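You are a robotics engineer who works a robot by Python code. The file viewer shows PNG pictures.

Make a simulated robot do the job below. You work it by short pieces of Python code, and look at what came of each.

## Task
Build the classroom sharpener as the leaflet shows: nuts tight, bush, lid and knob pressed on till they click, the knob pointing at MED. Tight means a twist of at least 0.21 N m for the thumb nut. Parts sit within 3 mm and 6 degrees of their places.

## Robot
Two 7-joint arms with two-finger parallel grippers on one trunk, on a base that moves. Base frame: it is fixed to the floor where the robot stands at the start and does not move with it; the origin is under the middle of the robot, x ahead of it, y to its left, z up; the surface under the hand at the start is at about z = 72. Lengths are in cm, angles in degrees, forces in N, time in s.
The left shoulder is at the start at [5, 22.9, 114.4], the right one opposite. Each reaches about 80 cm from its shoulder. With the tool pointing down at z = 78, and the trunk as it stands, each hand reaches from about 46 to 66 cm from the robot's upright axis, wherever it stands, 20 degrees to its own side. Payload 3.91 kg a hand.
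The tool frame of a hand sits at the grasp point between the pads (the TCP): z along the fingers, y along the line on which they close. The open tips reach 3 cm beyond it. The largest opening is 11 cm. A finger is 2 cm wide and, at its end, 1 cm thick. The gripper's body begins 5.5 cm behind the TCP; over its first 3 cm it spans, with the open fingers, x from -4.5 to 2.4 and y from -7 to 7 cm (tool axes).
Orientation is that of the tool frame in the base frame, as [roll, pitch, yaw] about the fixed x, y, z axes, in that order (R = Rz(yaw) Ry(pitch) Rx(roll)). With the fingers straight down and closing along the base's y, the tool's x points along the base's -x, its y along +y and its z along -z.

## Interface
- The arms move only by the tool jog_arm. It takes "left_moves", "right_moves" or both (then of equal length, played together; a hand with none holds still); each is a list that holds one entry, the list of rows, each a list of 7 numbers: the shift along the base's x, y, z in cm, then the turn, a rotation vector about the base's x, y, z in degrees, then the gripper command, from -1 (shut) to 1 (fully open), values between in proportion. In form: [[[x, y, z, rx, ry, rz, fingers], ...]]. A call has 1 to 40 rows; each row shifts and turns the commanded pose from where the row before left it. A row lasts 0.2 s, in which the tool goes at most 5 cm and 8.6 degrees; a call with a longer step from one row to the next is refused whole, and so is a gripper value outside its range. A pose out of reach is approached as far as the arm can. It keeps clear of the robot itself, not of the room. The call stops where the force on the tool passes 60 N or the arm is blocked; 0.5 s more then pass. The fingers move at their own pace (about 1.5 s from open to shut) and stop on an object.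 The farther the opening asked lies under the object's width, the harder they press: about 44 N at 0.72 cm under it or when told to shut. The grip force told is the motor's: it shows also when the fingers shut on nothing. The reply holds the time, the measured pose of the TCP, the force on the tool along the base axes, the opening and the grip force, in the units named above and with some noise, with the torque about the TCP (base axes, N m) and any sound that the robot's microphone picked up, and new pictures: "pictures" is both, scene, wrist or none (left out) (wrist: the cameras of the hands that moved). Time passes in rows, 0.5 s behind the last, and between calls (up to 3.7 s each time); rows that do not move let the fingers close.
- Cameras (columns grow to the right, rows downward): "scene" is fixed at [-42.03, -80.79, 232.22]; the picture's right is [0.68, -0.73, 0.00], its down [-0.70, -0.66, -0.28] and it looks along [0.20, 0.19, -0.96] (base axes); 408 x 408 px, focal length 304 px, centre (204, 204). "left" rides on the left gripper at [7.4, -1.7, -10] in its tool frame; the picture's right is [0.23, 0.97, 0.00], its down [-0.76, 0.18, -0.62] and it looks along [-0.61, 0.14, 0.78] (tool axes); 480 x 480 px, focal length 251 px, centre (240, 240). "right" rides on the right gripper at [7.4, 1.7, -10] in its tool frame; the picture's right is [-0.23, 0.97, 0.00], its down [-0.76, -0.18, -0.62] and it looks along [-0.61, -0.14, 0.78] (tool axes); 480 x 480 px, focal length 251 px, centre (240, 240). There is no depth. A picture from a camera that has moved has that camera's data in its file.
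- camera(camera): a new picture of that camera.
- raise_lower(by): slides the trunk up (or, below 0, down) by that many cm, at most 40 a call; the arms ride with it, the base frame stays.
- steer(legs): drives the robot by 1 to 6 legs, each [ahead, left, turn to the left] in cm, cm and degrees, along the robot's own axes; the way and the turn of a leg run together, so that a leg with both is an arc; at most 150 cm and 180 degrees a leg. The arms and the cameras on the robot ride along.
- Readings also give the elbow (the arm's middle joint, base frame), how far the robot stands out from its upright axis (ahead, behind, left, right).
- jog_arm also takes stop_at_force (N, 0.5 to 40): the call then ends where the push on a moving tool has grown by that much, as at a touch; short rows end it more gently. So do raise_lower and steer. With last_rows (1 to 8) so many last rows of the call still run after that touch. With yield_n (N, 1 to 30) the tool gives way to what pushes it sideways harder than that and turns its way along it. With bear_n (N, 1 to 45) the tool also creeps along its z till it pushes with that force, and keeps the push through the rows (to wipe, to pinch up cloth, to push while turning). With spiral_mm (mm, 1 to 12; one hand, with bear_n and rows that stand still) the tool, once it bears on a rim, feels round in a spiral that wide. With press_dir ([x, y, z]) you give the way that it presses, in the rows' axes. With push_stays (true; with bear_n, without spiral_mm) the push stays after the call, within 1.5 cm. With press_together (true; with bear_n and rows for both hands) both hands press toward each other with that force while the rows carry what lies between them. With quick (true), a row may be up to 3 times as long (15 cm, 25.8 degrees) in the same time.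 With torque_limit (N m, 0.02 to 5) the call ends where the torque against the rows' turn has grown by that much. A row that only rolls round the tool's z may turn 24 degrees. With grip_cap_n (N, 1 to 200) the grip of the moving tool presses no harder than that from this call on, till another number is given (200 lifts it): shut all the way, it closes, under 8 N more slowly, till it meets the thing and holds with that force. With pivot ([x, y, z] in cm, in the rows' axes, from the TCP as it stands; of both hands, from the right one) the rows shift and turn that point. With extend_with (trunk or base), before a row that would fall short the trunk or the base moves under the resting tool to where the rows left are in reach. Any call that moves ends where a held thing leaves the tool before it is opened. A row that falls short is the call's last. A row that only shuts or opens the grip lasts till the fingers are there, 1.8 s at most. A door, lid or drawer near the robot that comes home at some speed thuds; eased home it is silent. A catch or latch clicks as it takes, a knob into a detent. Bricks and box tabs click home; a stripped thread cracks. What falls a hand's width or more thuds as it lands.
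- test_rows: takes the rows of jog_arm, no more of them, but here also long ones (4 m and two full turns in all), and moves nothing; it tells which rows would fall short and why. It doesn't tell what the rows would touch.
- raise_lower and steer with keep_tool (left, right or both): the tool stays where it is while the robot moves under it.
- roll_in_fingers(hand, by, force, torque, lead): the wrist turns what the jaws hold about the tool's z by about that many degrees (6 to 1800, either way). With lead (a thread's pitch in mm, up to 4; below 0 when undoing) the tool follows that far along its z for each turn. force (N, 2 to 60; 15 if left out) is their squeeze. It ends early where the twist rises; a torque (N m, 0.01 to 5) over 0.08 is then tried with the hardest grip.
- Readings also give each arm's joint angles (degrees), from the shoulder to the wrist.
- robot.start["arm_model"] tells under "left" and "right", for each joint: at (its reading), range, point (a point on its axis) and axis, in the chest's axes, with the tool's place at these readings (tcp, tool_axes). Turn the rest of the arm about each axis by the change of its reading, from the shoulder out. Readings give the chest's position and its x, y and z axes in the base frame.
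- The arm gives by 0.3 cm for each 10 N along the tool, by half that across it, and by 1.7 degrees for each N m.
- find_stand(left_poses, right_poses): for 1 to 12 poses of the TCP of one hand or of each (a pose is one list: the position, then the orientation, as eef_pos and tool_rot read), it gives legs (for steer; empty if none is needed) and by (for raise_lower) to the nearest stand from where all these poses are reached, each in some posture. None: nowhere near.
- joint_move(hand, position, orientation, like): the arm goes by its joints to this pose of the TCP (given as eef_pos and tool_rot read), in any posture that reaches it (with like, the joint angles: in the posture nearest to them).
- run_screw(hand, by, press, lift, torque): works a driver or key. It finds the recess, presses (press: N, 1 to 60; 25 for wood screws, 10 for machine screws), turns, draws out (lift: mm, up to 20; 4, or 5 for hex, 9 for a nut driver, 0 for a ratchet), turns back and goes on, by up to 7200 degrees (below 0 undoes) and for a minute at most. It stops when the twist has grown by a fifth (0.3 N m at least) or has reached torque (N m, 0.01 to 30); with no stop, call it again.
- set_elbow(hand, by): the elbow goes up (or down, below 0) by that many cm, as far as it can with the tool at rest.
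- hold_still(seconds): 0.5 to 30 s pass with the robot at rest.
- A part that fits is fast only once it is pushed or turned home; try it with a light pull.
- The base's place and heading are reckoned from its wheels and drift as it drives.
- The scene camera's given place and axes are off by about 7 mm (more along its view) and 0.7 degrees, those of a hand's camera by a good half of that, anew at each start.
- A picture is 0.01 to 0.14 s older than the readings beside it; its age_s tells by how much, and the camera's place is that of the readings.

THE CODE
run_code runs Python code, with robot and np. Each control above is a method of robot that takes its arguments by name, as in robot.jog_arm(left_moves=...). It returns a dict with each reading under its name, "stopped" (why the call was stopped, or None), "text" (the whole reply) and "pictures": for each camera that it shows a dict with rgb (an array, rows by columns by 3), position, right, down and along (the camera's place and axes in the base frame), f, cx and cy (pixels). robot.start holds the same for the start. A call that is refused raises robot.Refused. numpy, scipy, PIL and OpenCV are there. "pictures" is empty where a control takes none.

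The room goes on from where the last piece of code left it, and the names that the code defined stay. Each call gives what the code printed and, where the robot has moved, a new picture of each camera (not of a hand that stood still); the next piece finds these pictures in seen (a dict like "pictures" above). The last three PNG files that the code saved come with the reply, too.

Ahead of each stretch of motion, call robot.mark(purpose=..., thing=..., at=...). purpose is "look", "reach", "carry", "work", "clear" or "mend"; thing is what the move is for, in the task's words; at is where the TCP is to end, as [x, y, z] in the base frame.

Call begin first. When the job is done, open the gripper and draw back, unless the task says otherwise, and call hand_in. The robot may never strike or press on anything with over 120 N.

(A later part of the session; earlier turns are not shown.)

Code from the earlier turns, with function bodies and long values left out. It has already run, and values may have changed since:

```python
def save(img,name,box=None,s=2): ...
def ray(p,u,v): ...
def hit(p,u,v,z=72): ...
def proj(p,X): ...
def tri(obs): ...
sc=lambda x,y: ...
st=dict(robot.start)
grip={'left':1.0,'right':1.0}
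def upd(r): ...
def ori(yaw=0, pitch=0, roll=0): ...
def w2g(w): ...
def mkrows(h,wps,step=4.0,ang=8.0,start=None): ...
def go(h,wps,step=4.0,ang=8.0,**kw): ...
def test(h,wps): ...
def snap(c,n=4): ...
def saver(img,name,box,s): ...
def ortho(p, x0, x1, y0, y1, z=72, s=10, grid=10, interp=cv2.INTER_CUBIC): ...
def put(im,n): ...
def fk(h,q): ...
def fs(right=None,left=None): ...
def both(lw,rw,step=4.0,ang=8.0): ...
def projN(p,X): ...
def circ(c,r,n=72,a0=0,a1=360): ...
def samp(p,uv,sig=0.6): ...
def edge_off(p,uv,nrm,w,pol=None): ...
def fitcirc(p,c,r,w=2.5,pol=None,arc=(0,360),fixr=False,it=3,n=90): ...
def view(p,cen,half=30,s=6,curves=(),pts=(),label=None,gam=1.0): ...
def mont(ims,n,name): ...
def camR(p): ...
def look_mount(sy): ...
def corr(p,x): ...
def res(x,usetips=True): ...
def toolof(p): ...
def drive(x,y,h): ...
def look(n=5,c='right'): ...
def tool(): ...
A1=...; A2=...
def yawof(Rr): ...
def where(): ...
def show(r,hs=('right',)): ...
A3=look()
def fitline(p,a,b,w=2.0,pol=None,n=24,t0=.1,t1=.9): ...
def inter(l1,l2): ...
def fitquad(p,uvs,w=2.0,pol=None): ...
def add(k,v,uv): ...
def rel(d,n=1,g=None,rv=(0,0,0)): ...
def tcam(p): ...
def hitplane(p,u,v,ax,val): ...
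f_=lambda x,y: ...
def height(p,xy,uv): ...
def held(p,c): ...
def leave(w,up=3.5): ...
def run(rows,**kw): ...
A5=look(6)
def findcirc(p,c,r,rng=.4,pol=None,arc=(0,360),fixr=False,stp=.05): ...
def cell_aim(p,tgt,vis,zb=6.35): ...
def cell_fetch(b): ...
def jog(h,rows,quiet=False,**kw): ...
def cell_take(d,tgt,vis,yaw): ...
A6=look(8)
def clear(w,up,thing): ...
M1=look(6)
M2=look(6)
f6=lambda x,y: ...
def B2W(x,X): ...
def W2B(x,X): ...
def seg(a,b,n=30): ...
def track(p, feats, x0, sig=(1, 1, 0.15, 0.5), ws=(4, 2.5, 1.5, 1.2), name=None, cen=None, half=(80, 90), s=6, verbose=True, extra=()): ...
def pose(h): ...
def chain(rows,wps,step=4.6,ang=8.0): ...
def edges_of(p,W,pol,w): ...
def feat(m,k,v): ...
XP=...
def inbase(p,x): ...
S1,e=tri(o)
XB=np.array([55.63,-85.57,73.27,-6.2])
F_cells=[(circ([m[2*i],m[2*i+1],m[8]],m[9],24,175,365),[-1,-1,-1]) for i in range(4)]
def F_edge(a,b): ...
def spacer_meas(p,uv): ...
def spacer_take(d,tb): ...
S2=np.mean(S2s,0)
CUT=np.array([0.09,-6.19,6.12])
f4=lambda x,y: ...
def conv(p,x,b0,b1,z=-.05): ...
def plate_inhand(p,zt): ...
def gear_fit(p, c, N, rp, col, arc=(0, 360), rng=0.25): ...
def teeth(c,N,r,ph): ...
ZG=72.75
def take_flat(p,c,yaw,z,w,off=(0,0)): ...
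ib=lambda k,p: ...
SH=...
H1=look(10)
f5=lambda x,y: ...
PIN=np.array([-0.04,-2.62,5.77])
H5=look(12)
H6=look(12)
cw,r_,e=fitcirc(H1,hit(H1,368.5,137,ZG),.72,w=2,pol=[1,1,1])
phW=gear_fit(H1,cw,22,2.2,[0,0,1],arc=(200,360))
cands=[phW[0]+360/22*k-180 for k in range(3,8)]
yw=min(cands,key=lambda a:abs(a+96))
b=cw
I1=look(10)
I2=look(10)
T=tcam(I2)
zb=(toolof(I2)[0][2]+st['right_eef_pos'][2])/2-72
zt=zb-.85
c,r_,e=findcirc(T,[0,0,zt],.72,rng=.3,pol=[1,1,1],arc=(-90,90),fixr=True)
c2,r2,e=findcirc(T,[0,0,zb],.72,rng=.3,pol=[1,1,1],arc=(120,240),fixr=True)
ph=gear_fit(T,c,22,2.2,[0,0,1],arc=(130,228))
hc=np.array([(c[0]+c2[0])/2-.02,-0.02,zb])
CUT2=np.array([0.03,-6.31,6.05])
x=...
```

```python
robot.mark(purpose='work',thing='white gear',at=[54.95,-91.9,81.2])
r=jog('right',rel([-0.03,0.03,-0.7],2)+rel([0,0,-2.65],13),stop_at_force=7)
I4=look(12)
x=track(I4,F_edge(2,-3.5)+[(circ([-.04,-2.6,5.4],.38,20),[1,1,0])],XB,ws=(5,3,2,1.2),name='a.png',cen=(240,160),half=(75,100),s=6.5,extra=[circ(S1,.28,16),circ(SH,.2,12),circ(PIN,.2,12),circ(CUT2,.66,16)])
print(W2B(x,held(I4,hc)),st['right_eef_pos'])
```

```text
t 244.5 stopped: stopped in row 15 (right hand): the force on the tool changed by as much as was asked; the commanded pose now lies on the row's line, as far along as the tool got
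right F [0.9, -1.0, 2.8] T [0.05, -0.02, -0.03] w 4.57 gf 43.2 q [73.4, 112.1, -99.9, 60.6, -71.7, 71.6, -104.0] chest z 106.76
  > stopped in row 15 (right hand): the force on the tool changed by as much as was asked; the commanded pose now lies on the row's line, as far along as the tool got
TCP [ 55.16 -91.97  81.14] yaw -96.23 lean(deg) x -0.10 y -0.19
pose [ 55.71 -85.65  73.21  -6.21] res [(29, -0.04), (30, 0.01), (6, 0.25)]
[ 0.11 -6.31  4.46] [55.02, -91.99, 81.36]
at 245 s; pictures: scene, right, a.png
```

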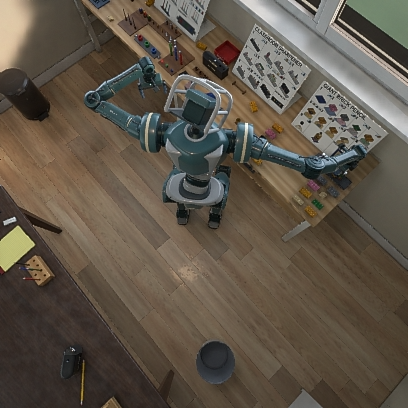

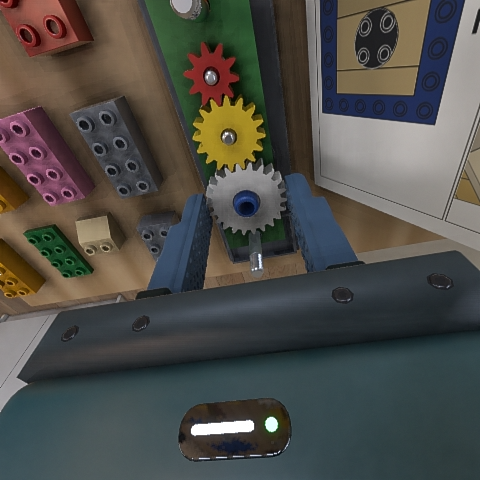

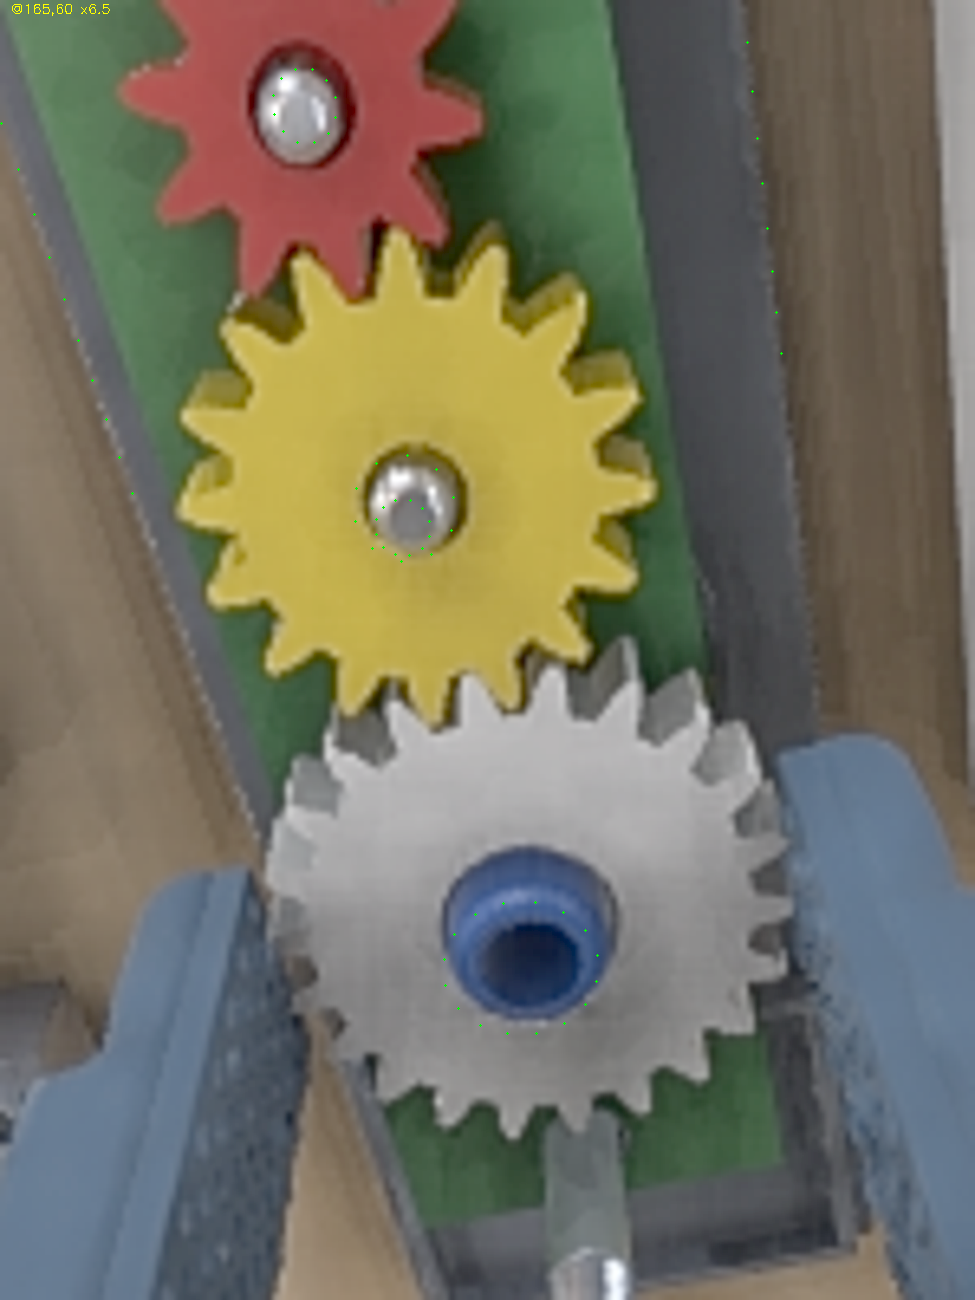

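```python
print(st.keys()); print(grip)
print(pose('right')); print(where())
S5=snap('scene',6)
save(S5['rgb'],'s5.png',s=3)
I5=look(5)
save(I5['rgb'],'i5.png',s=2)
save(A6['rgb'],'a6.png',s=2)
import dis
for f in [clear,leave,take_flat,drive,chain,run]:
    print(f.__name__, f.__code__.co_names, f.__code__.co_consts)
```

```text
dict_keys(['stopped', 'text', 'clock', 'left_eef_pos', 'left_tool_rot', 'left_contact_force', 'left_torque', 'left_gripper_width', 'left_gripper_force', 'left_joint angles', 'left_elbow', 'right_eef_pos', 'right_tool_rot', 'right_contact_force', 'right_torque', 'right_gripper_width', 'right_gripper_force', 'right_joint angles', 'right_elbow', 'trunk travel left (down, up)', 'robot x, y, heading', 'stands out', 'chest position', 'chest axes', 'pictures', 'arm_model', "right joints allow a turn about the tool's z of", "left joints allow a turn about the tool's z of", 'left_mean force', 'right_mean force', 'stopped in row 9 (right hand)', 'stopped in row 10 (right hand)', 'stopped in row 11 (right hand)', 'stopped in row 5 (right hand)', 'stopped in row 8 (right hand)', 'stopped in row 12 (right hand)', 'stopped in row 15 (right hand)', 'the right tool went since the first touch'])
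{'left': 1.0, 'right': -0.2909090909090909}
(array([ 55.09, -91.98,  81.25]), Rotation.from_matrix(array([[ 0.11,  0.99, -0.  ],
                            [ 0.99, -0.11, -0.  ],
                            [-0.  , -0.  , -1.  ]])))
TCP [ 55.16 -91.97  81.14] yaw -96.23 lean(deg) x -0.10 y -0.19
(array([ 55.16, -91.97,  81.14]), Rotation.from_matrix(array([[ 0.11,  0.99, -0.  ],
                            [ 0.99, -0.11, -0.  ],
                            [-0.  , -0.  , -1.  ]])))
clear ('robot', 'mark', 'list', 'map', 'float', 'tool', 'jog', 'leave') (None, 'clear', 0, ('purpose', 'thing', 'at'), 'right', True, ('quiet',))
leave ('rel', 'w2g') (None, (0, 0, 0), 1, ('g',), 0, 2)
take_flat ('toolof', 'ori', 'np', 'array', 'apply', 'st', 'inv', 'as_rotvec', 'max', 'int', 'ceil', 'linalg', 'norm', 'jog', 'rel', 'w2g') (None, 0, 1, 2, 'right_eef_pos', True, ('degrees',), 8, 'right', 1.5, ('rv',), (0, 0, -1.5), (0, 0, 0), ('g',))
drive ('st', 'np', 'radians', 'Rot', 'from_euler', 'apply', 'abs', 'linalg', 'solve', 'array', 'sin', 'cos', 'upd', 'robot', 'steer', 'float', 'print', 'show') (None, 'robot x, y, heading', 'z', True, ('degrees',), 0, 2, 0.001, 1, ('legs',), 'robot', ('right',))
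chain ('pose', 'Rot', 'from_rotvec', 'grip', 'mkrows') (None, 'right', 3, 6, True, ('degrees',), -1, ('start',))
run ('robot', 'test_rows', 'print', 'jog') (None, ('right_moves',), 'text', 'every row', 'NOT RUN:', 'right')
at 245 s; pictures: s5.png, i5.png, a6.png
```

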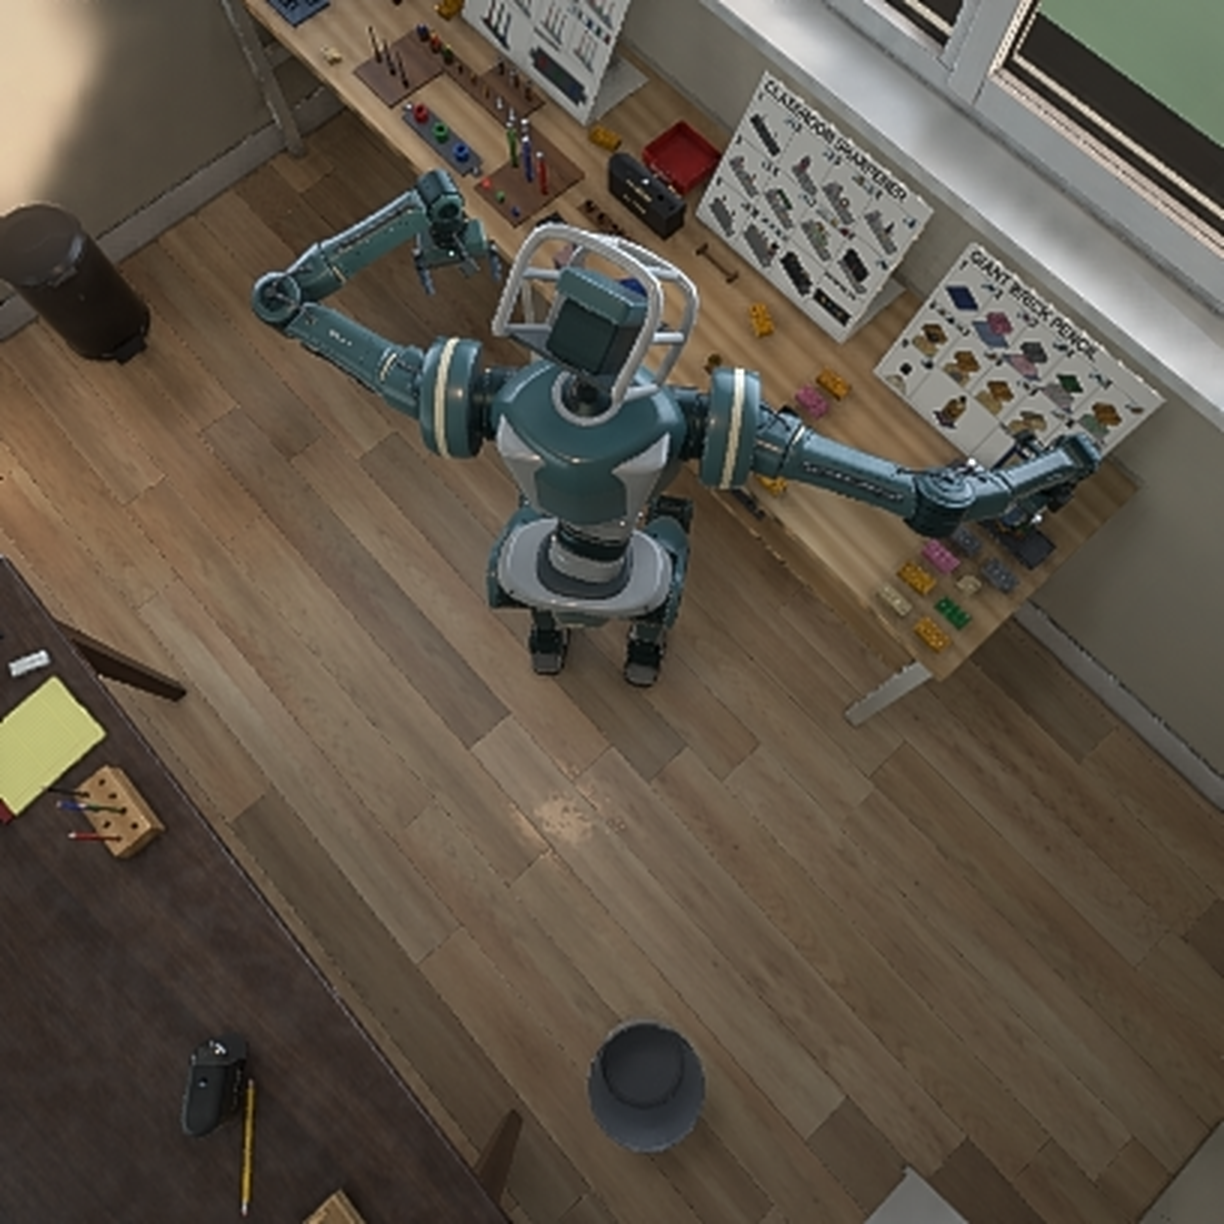

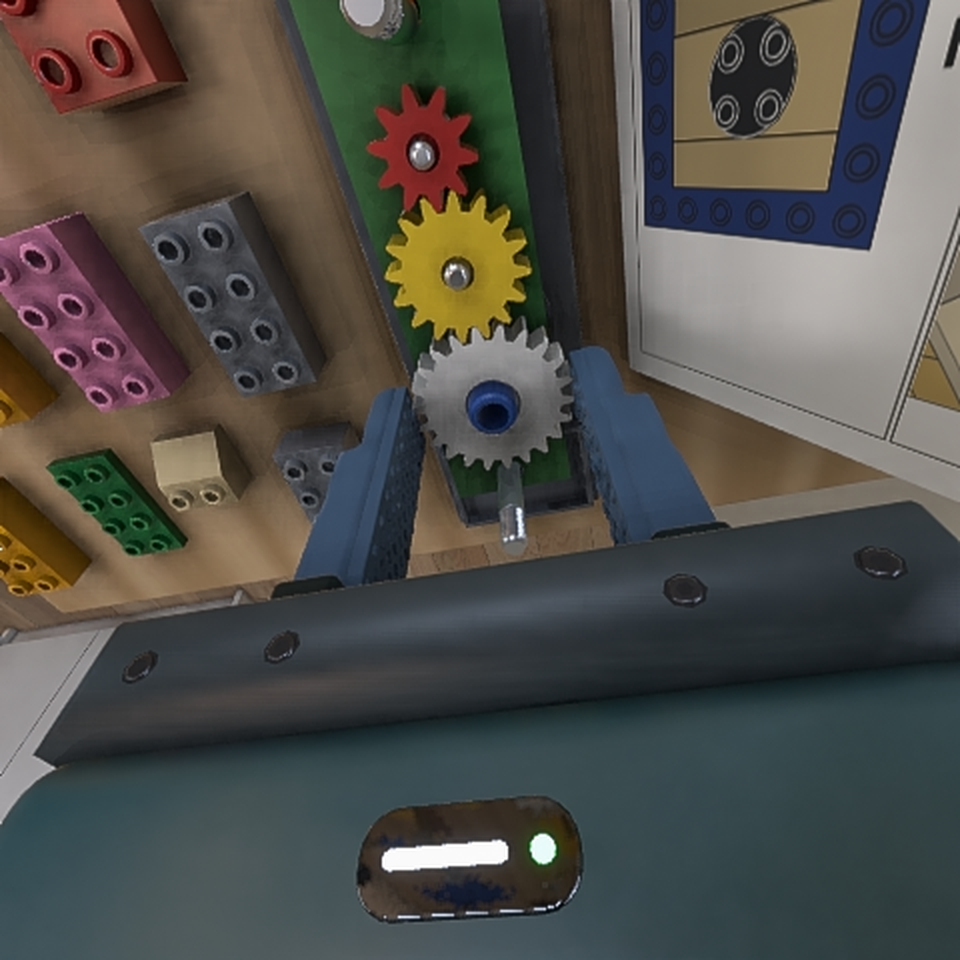

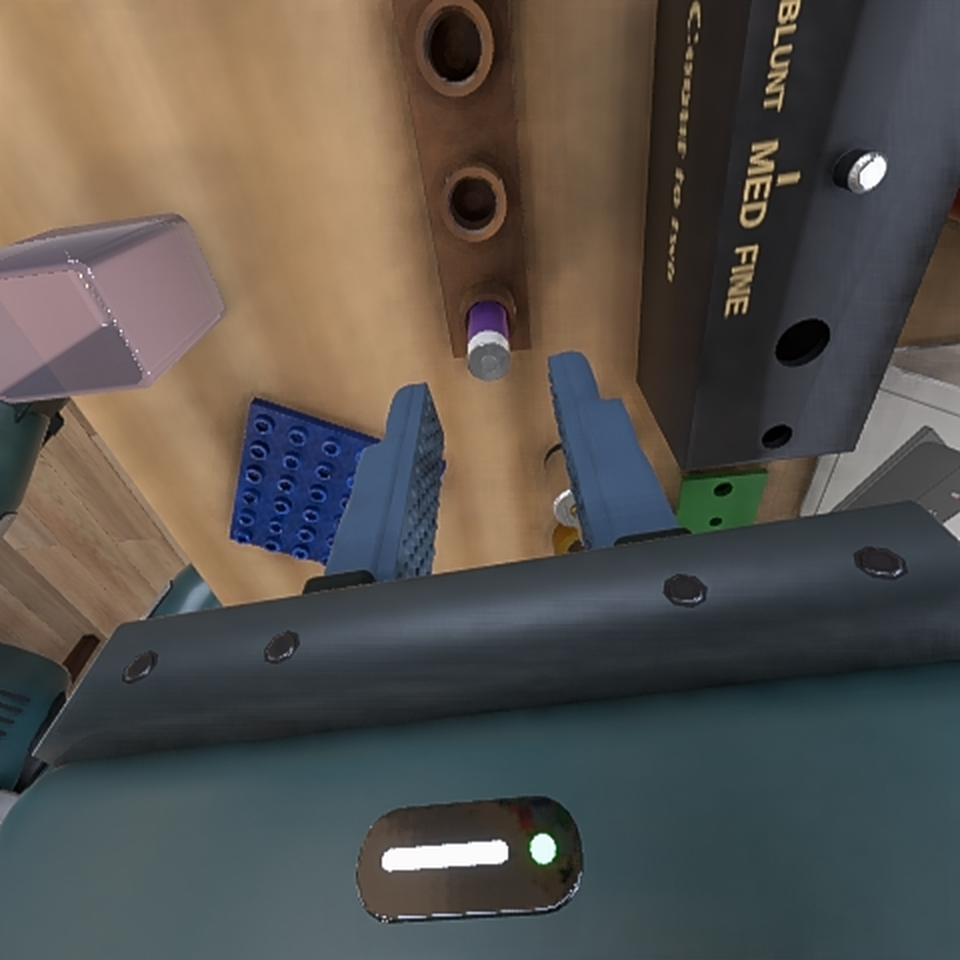

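```python
for n in ['A1','A2','A3','A4','A5','A6','M1','M2']:
    p_=globals()[n]; t=toolof(p_); print(n,np.round(t[0],2),round(yawof(t[1]),1))
from PIL import Image
def sheet(names,name,s=1.0,cols=2,gam=1.0):
    ims=[(255*(np.clip(globals()[n]['rgb'],0,255)/255.)**gam).astype(np.uint8) for n in names]
    ims=[Image.fromarray(i).resize((int(i.shape[1]*s),int(i.shape[0]*s)),Image.LANCZOS) for i in ims]
    w,h=ims[0].size; rows=(len(ims)+cols-1)//cols
    o=Image.new('RGB',(w*cols,h*rows))
    for k,i in enumerate(ims): o.paste(i,((k%cols)*w,(k//cols)*h))
    o.save(name)
sheet(['A1','A2','A3','A4'],'sh1.png',1.5,2,0.7)
sheet(['A5','A6','M1','M2'],'sh2.png',1.5,2,0.7)
sheet(['N7','D9','D12','N5'],'sh3.png',1.5,2,0.7)
```

```text
A1 [51.89 12.24 95.77] -85.4
A2 [51.89 12.17 87.95] -85.4
A3 [55.18 15.22 82.19] -89.7
A4 [55.06 14.89 78.69] -89.9
A5 [54.89 10.81 82.25] -90.0
A6 [54.11  2.64 82.51] -90.3
M1 [56.34 -5.75 82.02] -94.3
M2 [56.27 -5.92 76.82] -94.3
at 245 s; pictures: sh1.png, sh2.png, sh3.png
```

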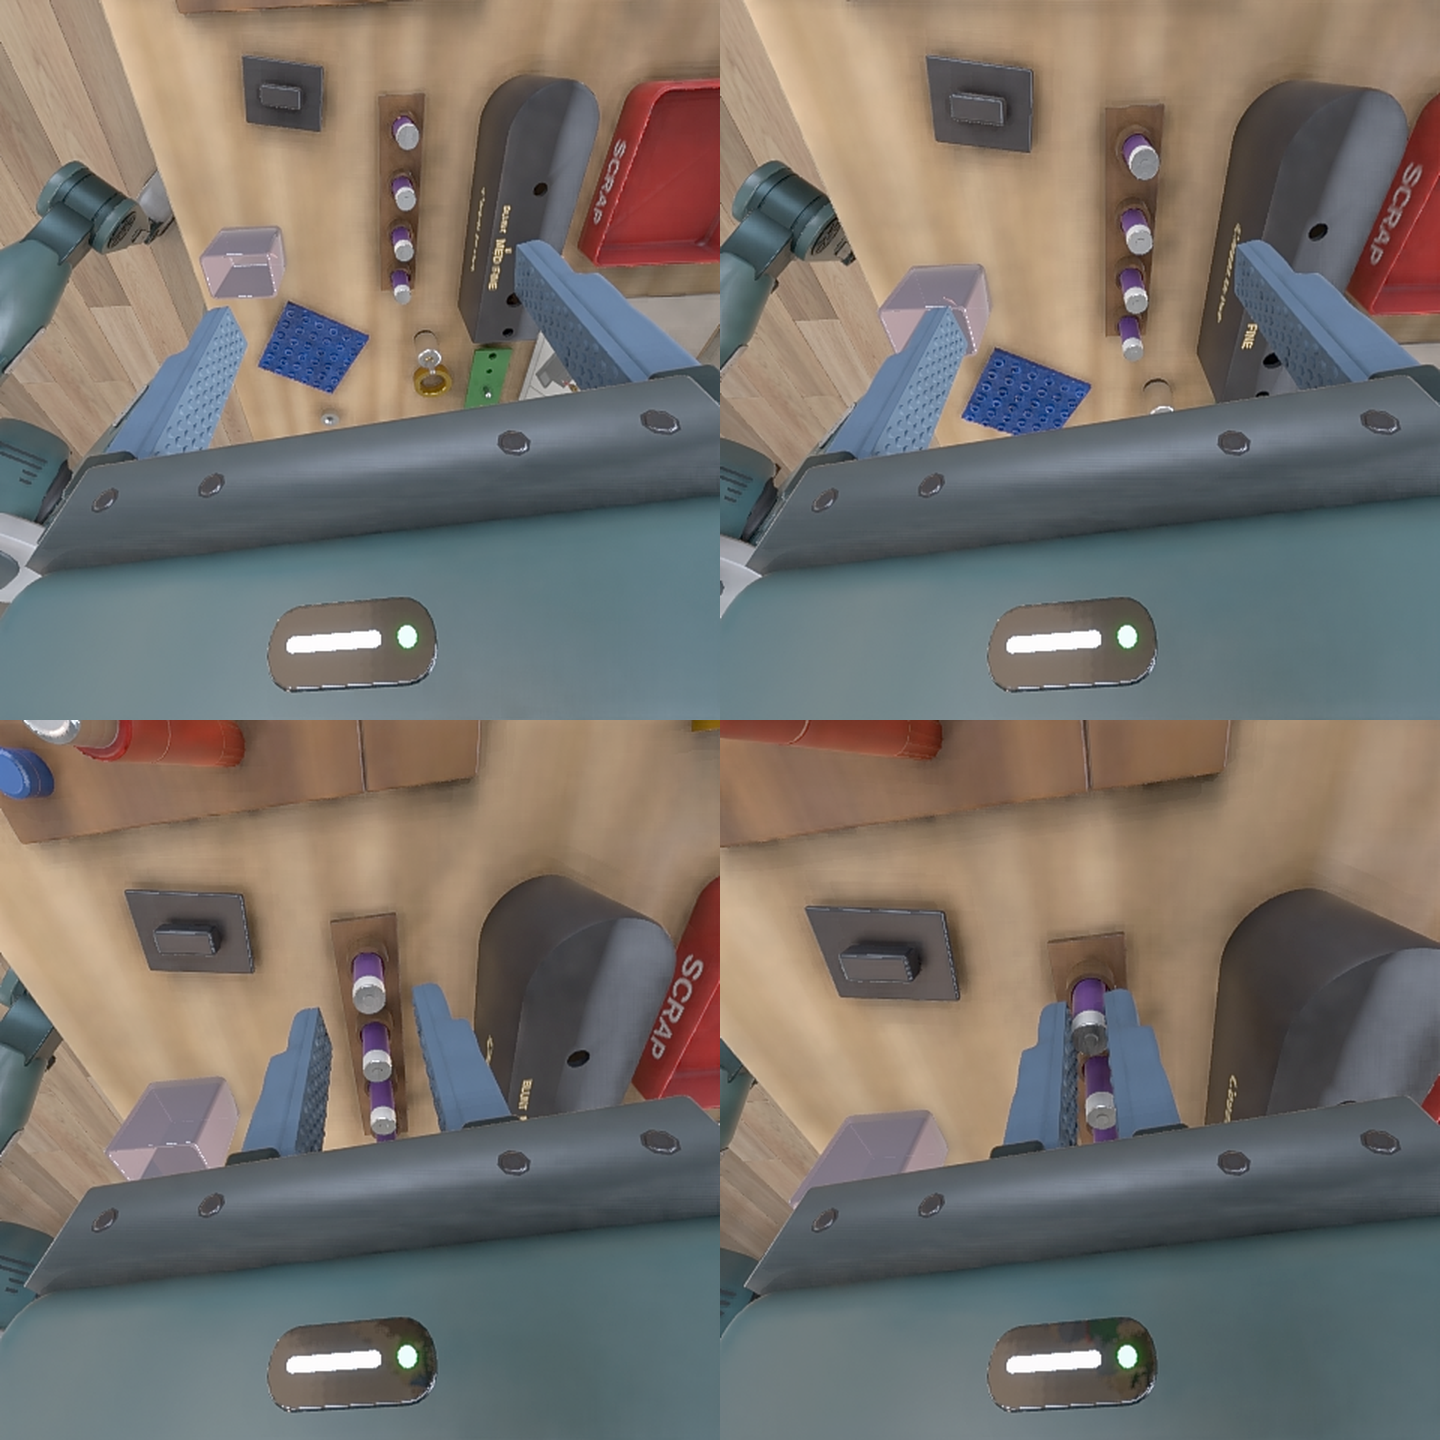

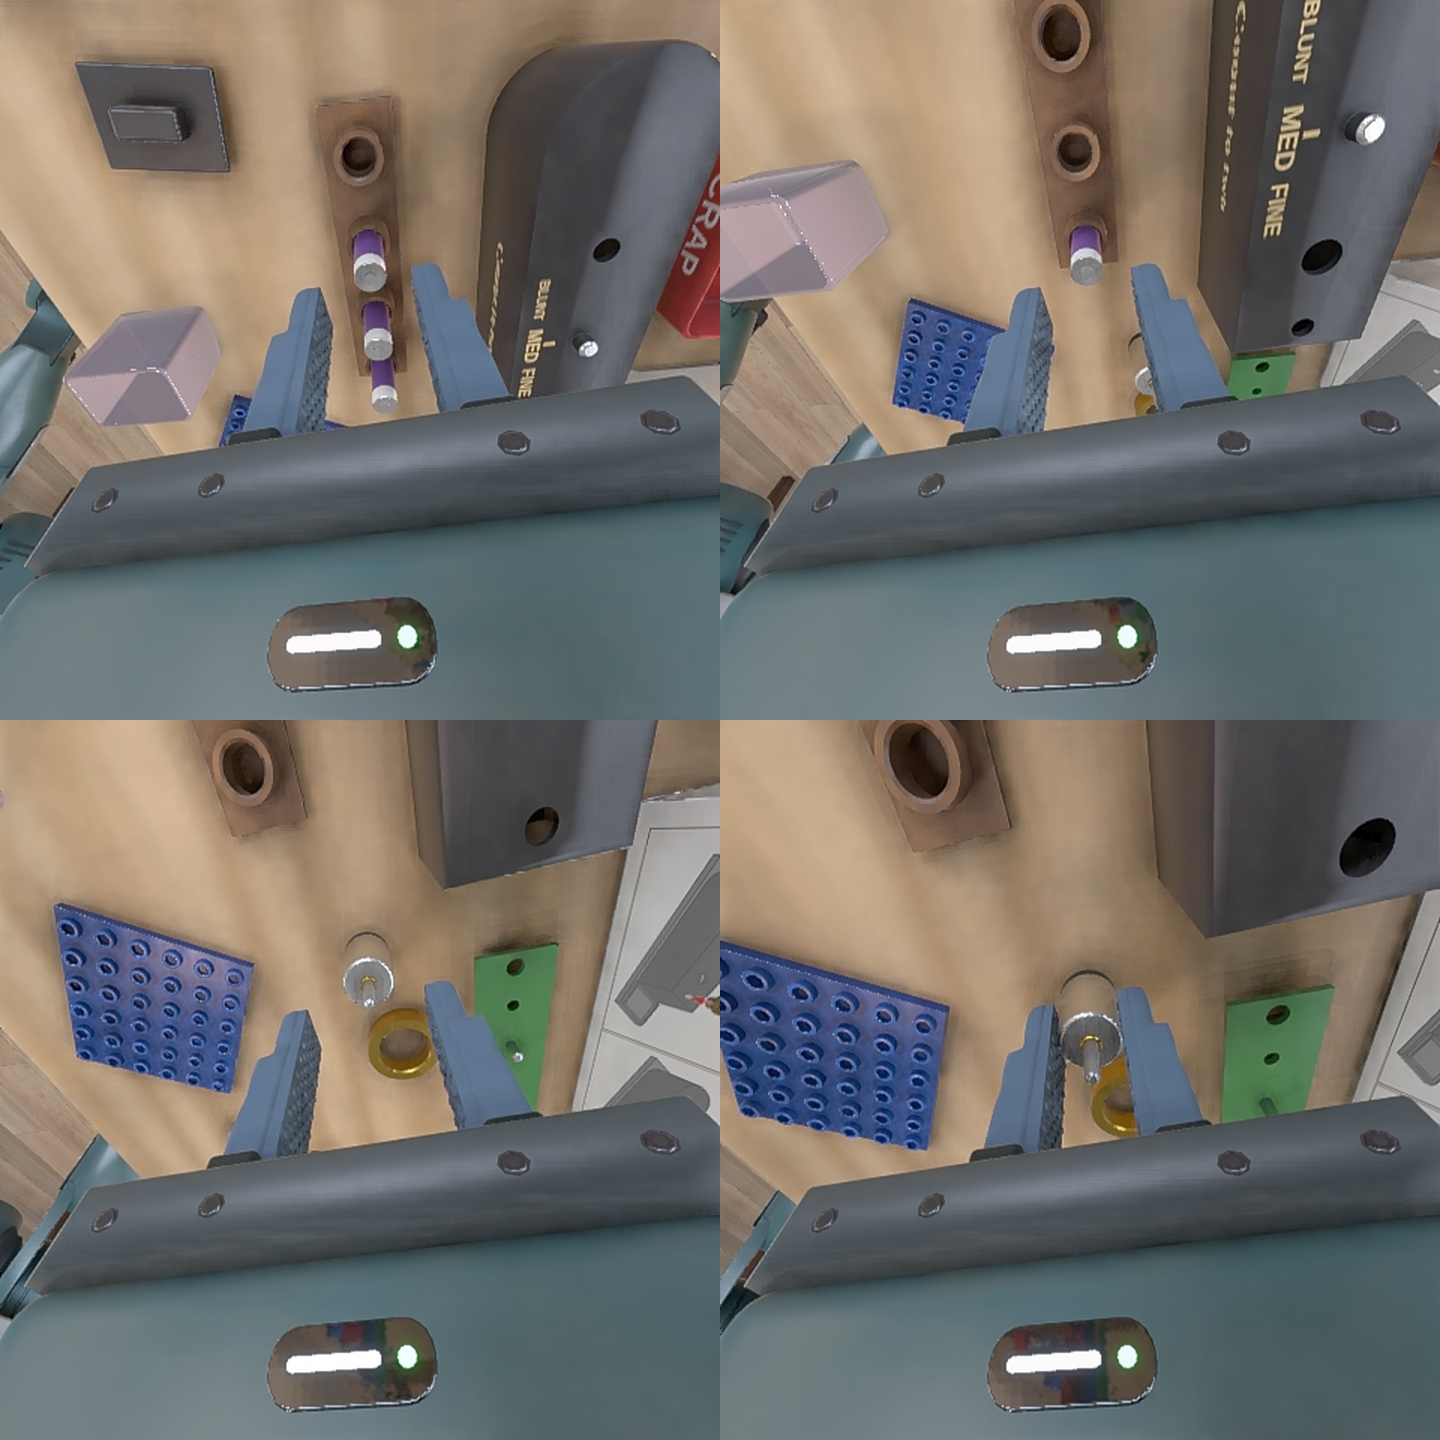

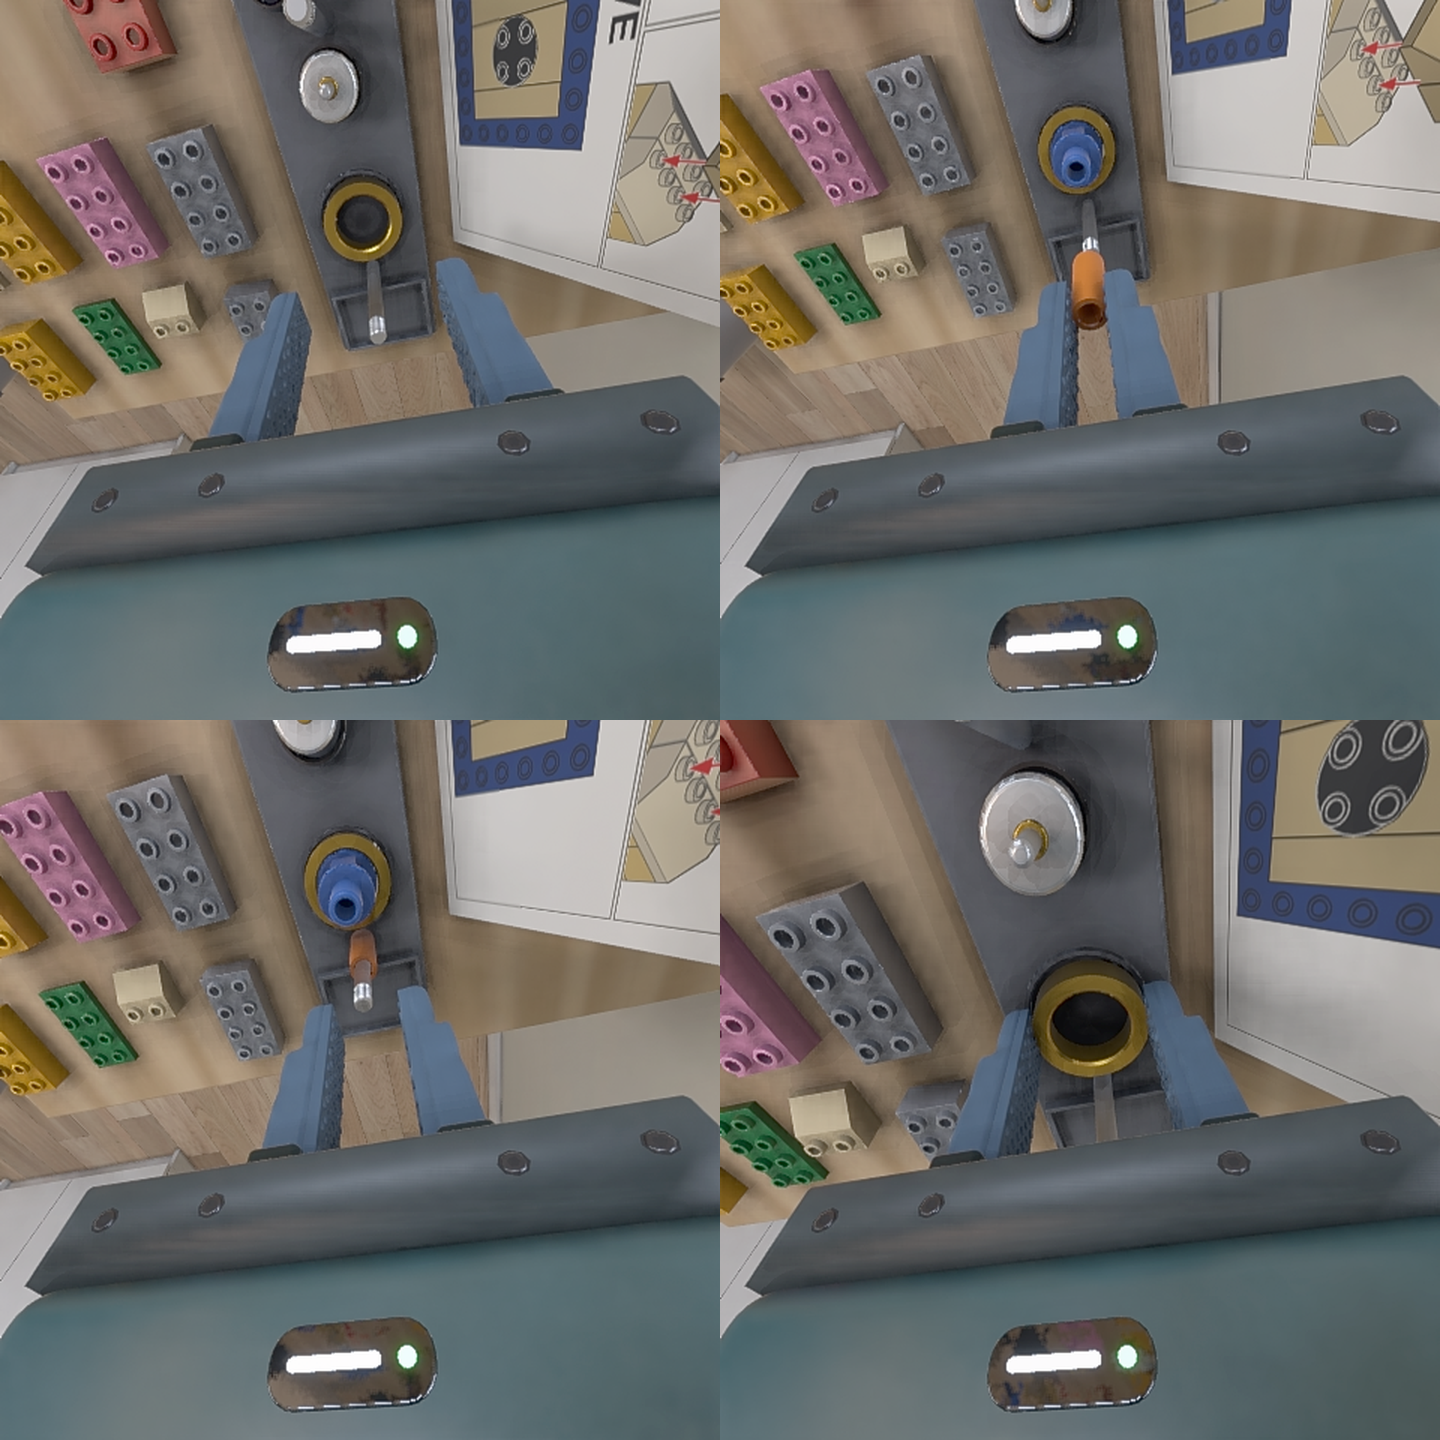

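```python
k=1/1.5
def T_(obs): 
    r=tri([(p_,u*k-0.17,v*k-0.17) for p_,u,v in obs]); return r
try:
    print('h1',T_([(A1,541,189),(A2,598,231),(A3,578,338)]))
except Exception as e:
    print(e)
    def T_(obs): return tri([(p_,(u*k-0.17,v*k-0.17)) for p_,u,v in obs])
    print('h1',T_([(A1,541,189),(A2,598,231),(A3,578,338)]))
print('h2 M',T_([(M1,541,106),(M2,647,127)]))
print('corner M',T_([(M1,446,168),(M2,487,217)]))
print('pin',T_([(A5,589,350),(A6,653,128)]))
for n,p_,uv in [('bn',A1,(458,305)),('bn',A6,(478,287)),('bn',M1,(420,137)),('bn',M2,(437,158))]:
    print(n,np.round(hit(p_,uv[0]*k,uv[1]*k,72),2))
for z in [78.0,78.3,78.6]:
  print('z',z)
  for n,p_,uv in [('A1 h1',A1,(541,189)),('A2 h1',A2,(598,231)),('A3 h1',A3,(578,338)),('A5 h1',A5,(606,250)),('A1 h2',A1,(507,332)),('A1 c',A1,(474,343)),('A6 big',A6,(602,257)),('A6 h2',A6,(582,327)),('A6 c1',A6,(516,353)),('A6 c2',A6,(642,337)),('M1 h2',M1,(541,106)),('M1 c1',M1,(446,168)),('M1 c2',M1,(631,126)),('M2 c1',M2,(487,217))]:
    print('  ',n,np.round(hit(p_,uv[0]*k,uv[1]*k,z),2))
```

```text
h1 (array([63.78, 10.89, 78.57]), [array([-0.4,  0.8]), array([-0.1, -1.2]), array([0.9, 0.3])])
h2 M (array([62.97, -1.31, 78.56]), [array([-0.5,  1.4]), array([ 1.1, -2.1])])
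corner M (array([59.96, -2.14, 78.51]), [array([-1. ,  1.1]), array([ 1.7, -1.5])])
pin (array([63.59,  6.3 , 79.33]), [array([0.4, 0.1]), array([-0.6,  0. ])])
bn [59.79 -1.49 72.  ]
bn [59.87 -2.19 72.  ]
bn [60.02 -2.16 72.  ]
bn [59.88 -2.21 72.  ]
z 78.0
   A1 h1 [64.07 10.76 78.  ]
   A2 h1 [64.16 10.51 78.  ]
   A3 h1 [64.05 10.43 78.  ]
   A5 h1 [64.29 10.16 78.  ]
   A1 h2 [62.88 -1.21 78.  ]
   A1 c [60.01 -2.   78.  ]
   A6 big [63.52  1.54 78.  ]
   A6 h2 [63.16 -1.86 78.  ]
   A6 c1 [60.23 -2.72 78.  ]
   A6 c2 [65.98 -3.1  78.  ]
   M1 h2 [63.2  -1.38 78.  ]
   M1 c1 [60.1  -2.25 78.  ]
   M1 c2 [65.96 -2.8  78.  ]
   M2 c1 [60.03 -2.39 78.  ]
z 78.3
   A1 h1 [63.95 10.86 78.3 ]
   A2 h1 [63.99 10.65 78.3 ]
   A3 h1 [63.88 10.68 78.3 ]
   A5 h1 [64.12 10.32 78.3 ]
   A1 h2 [62.77 -0.98 78.3 ]
   A1 c [59.93 -1.77 78.3 ]
   A6 big [63.36  1.71 78.3 ]
   A6 h2 [63.   -1.62 78.3 ]
   A6 c1 [60.13 -2.46 78.3 ]
   A6 c2 [65.76 -2.83 78.3 ]
   M1 h2 [63.09 -1.32 78.3 ]
   M1 c1 [60.06 -2.17 78.3 ]
   M1 c2 [65.79 -2.71 78.3 ]
   M2 c1 [59.96 -2.26 78.3 ]
z 78.6
   A1 h1 [63.82 10.95 78.6 ]
   A2 h1 [63.81 10.78 78.6 ]
   A3 h1 [63.72 10.94 78.6 ]
   A5 h1 [63.94 10.49 78.6 ]
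   A1 h2 [62.66 -0.76 78.6 ]
   A1 c [59.85 -1.54 78.6 ]
   A6 big [63.19  1.88 78.6 ]
   A6 h2 [62.84 -1.38 78.6 ]
   A6 c1 [60.03 -2.2  78.6 ]
   A6 c2 [65.54 -2.57 78.6 ]
   M1 h2 [62.98 -1.26 78.6 ]
   M1 c1 [60.01 -2.09 78.6 ]
   M1 c2 [65.62 -2.62 78.6 ]
   M2 c1 [59.89 -2.14 78.6 ]
at 245 s; pictures: none, as the robot has not moved
```

```python
clear(5.6,4.6,'white gear')
where()
I6=look(8)
save(I6['rgb'],'i6.png',s=2)
for uv in [(590,265),(581,255),(630,85)]:
    print(np.round(hit(A1,uv[0]*k,uv[1]*k,72),2), np.round(hit(A1,uv[0]*k,uv[1]*k,75),2))
```

```text
TCP [ 54.99 -91.97  85.79] yaw -96.20 lean(deg) x -0.13 y -0.14
[72.27  1.09 72.  ] [70.52  2.73 75.  ]
[71.19  2.27 72.  ] [69.54  3.8  75.  ]
[71.91 15.25 72.  ] [70.19 15.64 75.  ]
at 246 s; pictures: scene, right, i6.png
```

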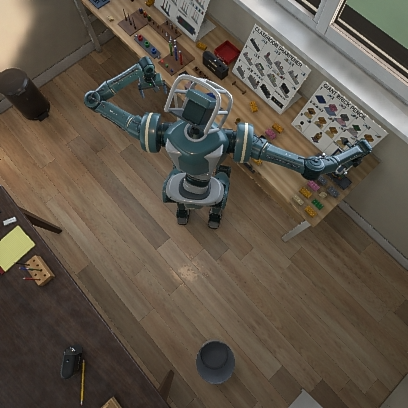

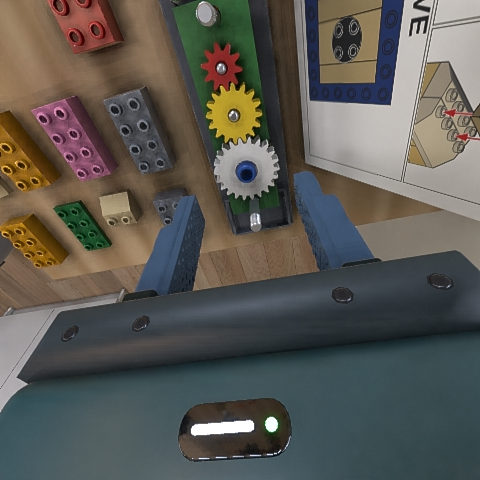

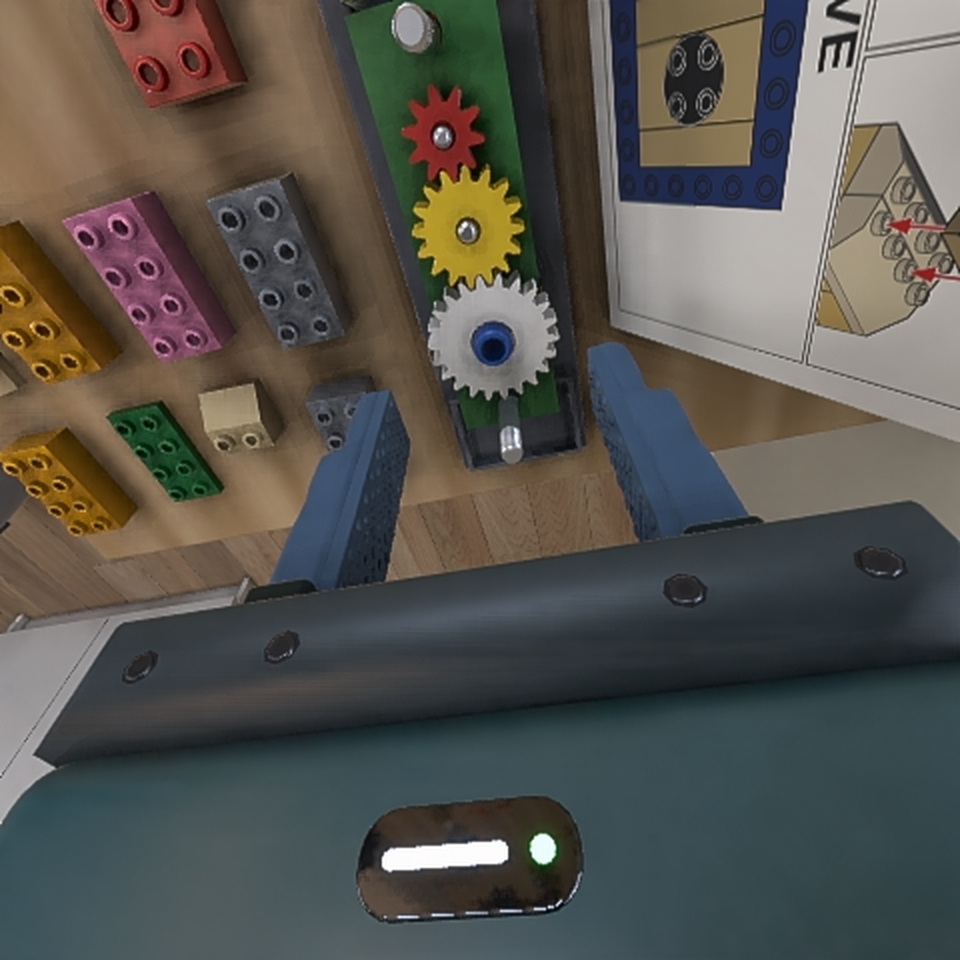

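```python
robot.mark(purpose='reach',thing='housing',at=[63.2,2.9,79.6])
drive(3.9,-17.5,35)
p0,R0=tool()
print(p0,st['robot x, y, heading'])
rows=chain([],[((58,-40,87),None,None,4.8),((62.8,-1.5,86.0),ori(-95.2),w2g(7.6),4.8),((63.2,2.9,84.2),None,None,2.5)])
print(len(rows)); print(robot.test_rows(right_moves=[rows+rel((0,0,-4.6))])['text'])
```

```text
robot [3.67, -17.03, 35.0]
t 247.9 stopped: None
right F [0.3, -1.2, 0.2] T [0.0, 0.05, 0.01] w 5.56 gf 0.1 q [69.8, 115.0, -89.9, 62.8, -74.1, 77.9, -102.8] chest z 106.62
TCP [ 56.19 -74.16  85.71] yaw -96.12 lean(deg) x -0.03 y -0.10
[ 56.19 -74.16  85.71] [3.67, -17.03, 35.0]
19
every row is in reach
at 248 s; pictures: scene, right, left
```

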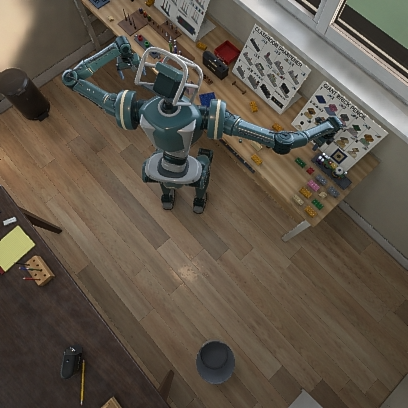

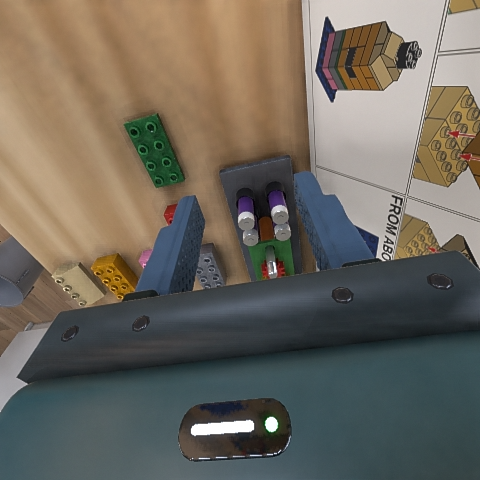

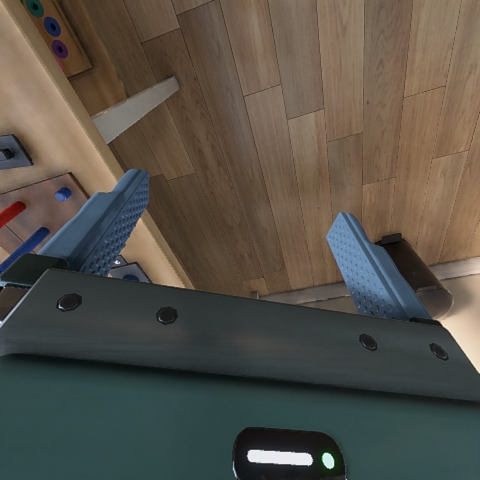

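```python
I7=look(6)
run(rows)
where()
J1=look(8)
save((255*(J1['rgb']/255.)**0.7).astype(np.uint8),'j1.png',s=2)
```

```text
t 252.2 stopped: None
right F [-0.5, -0.2, 0.3] T [-0.03, -0.03, -0.04] w 7.55 gf 0.0 q [78.9, 21.5, -73.3, 57.2, -105.6, 95.1, -16.3] chest z 106.61
TCP [63.05  3.01 84.36] yaw -95.09 lean(deg) x 0.02 y -0.18
TCP [63.05  3.01 84.36] yaw -95.09 lean(deg) x 0.02 y -0.18
at 252 s; pictures: scene, right, j1.png
```

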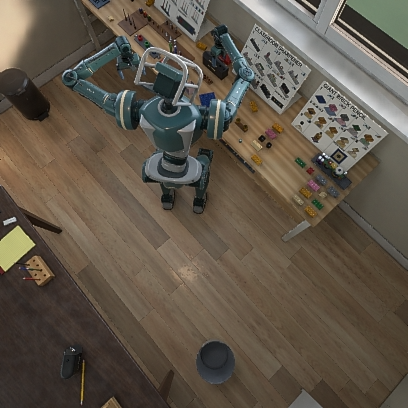

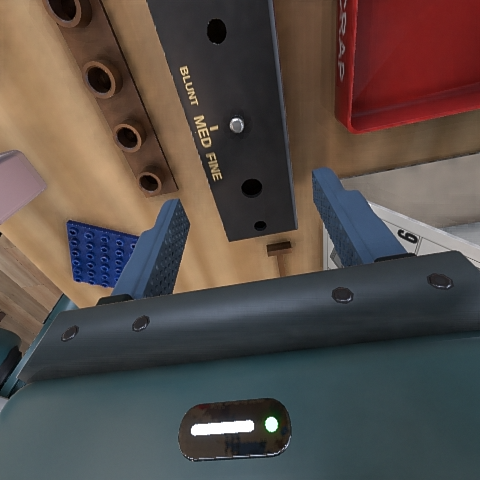

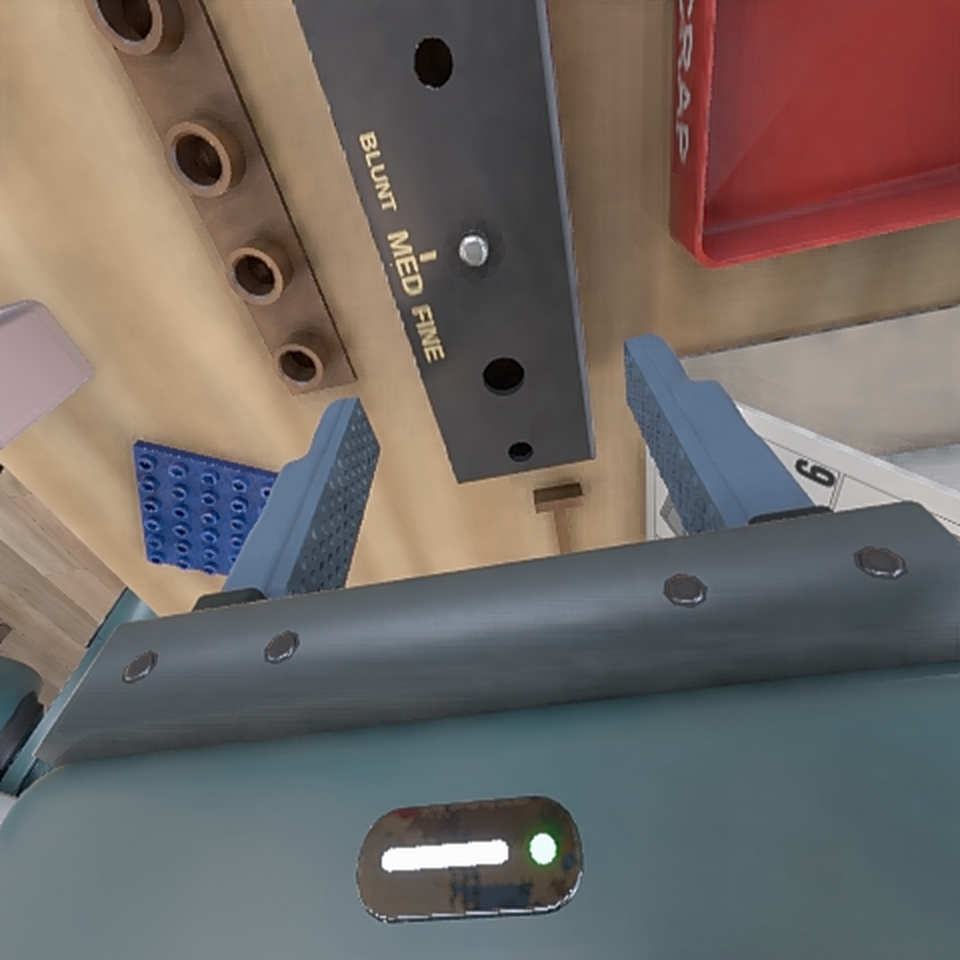

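```python
for z in (78.4,78.55,78.7):
    out=[]
    for uv,r in [((216.5,31),0.46),((251.5,187.5),0.7),((260,225.5),0.46)]:
        c=hit(J1,*uv,z); f=fitcirc(J1,c,r)
        out.append(f)
    print(z,out)
    a,b,c=[np.array(o[0]) for o in out]
    print('  d12',np.linalg.norm(a-c),'big',np.linalg.norm(b-c),'yaw',np.degrees(np.arctan2(-(a-c)[0],(a-c)[1])))
    print('  corners',np.round(hit(J1,229,241,z),2),np.round(hit(J1,297,229,z),2),np.round(hit(J1,147,2,z),2),np.round(hit(J1,270,2,z),2))
put(view(J1,hit(J1,240,130,78.55),half=125,s=4,gam=0.6),'v.png')
```

```text
78.4 [(array([63.98, 10.76, 78.4 ]), np.float64(0.4766286130720795), 0.12957737212370823), (array([63.22,  2.1 , 78.4 ]), np.float64(0.7332367223615), 0.12539971635746885), (array([62.94, -1.2 , 78.4 ]), np.float64(0.4743141711788627), 0.1180413105025634)]
  d12 12.005226495993476 big 3.309405270406033 yaw -4.963619905585338
  corners [60.11 -1.84 78.4 ] [65.62 -2.37 78.4 ] [61.29 12.75 78.4 ] [66.72 10.98 78.4 ]
78.55 [(array([63.99, 10.76, 78.55]), np.float64(0.47270999021616816), 0.1349813032475196), (array([63.24,  2.17, 78.55]), np.float64(0.7264525151619522), 0.12559894376565575), (array([62.96, -1.09, 78.55]), np.float64(0.47000014209923224), 0.11518660376873507)]
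  d12 11.893606453951811 big 3.2788853826429807 yaw -4.9619045379791675
  corners [60.16 -1.73 78.55] [65.61 -2.26 78.55] [61.32 12.73 78.55] [66.7  10.97 78.55]
78.7 [(array([64.  , 10.75, 78.7 ]), np.float64(0.46813506142965455), 0.1308390743176901), (array([63.25,  2.25, 78.7 ]), np.float64(0.7196159562126697), 0.12534906344049798), (array([62.98, -0.99, 78.7 ]), np.float64(0.46539790081503), 0.11777534167176995)]
  d12 11.780501686428837 big 3.2473105673648592 yaw -4.96173004608107
  corners [60.2  -1.62 78.7 ] [65.6  -2.14 78.7 ] [61.36 12.7  78.7 ] [66.68 10.96 78.7 ]
at 252 s; pictures: v.png
```

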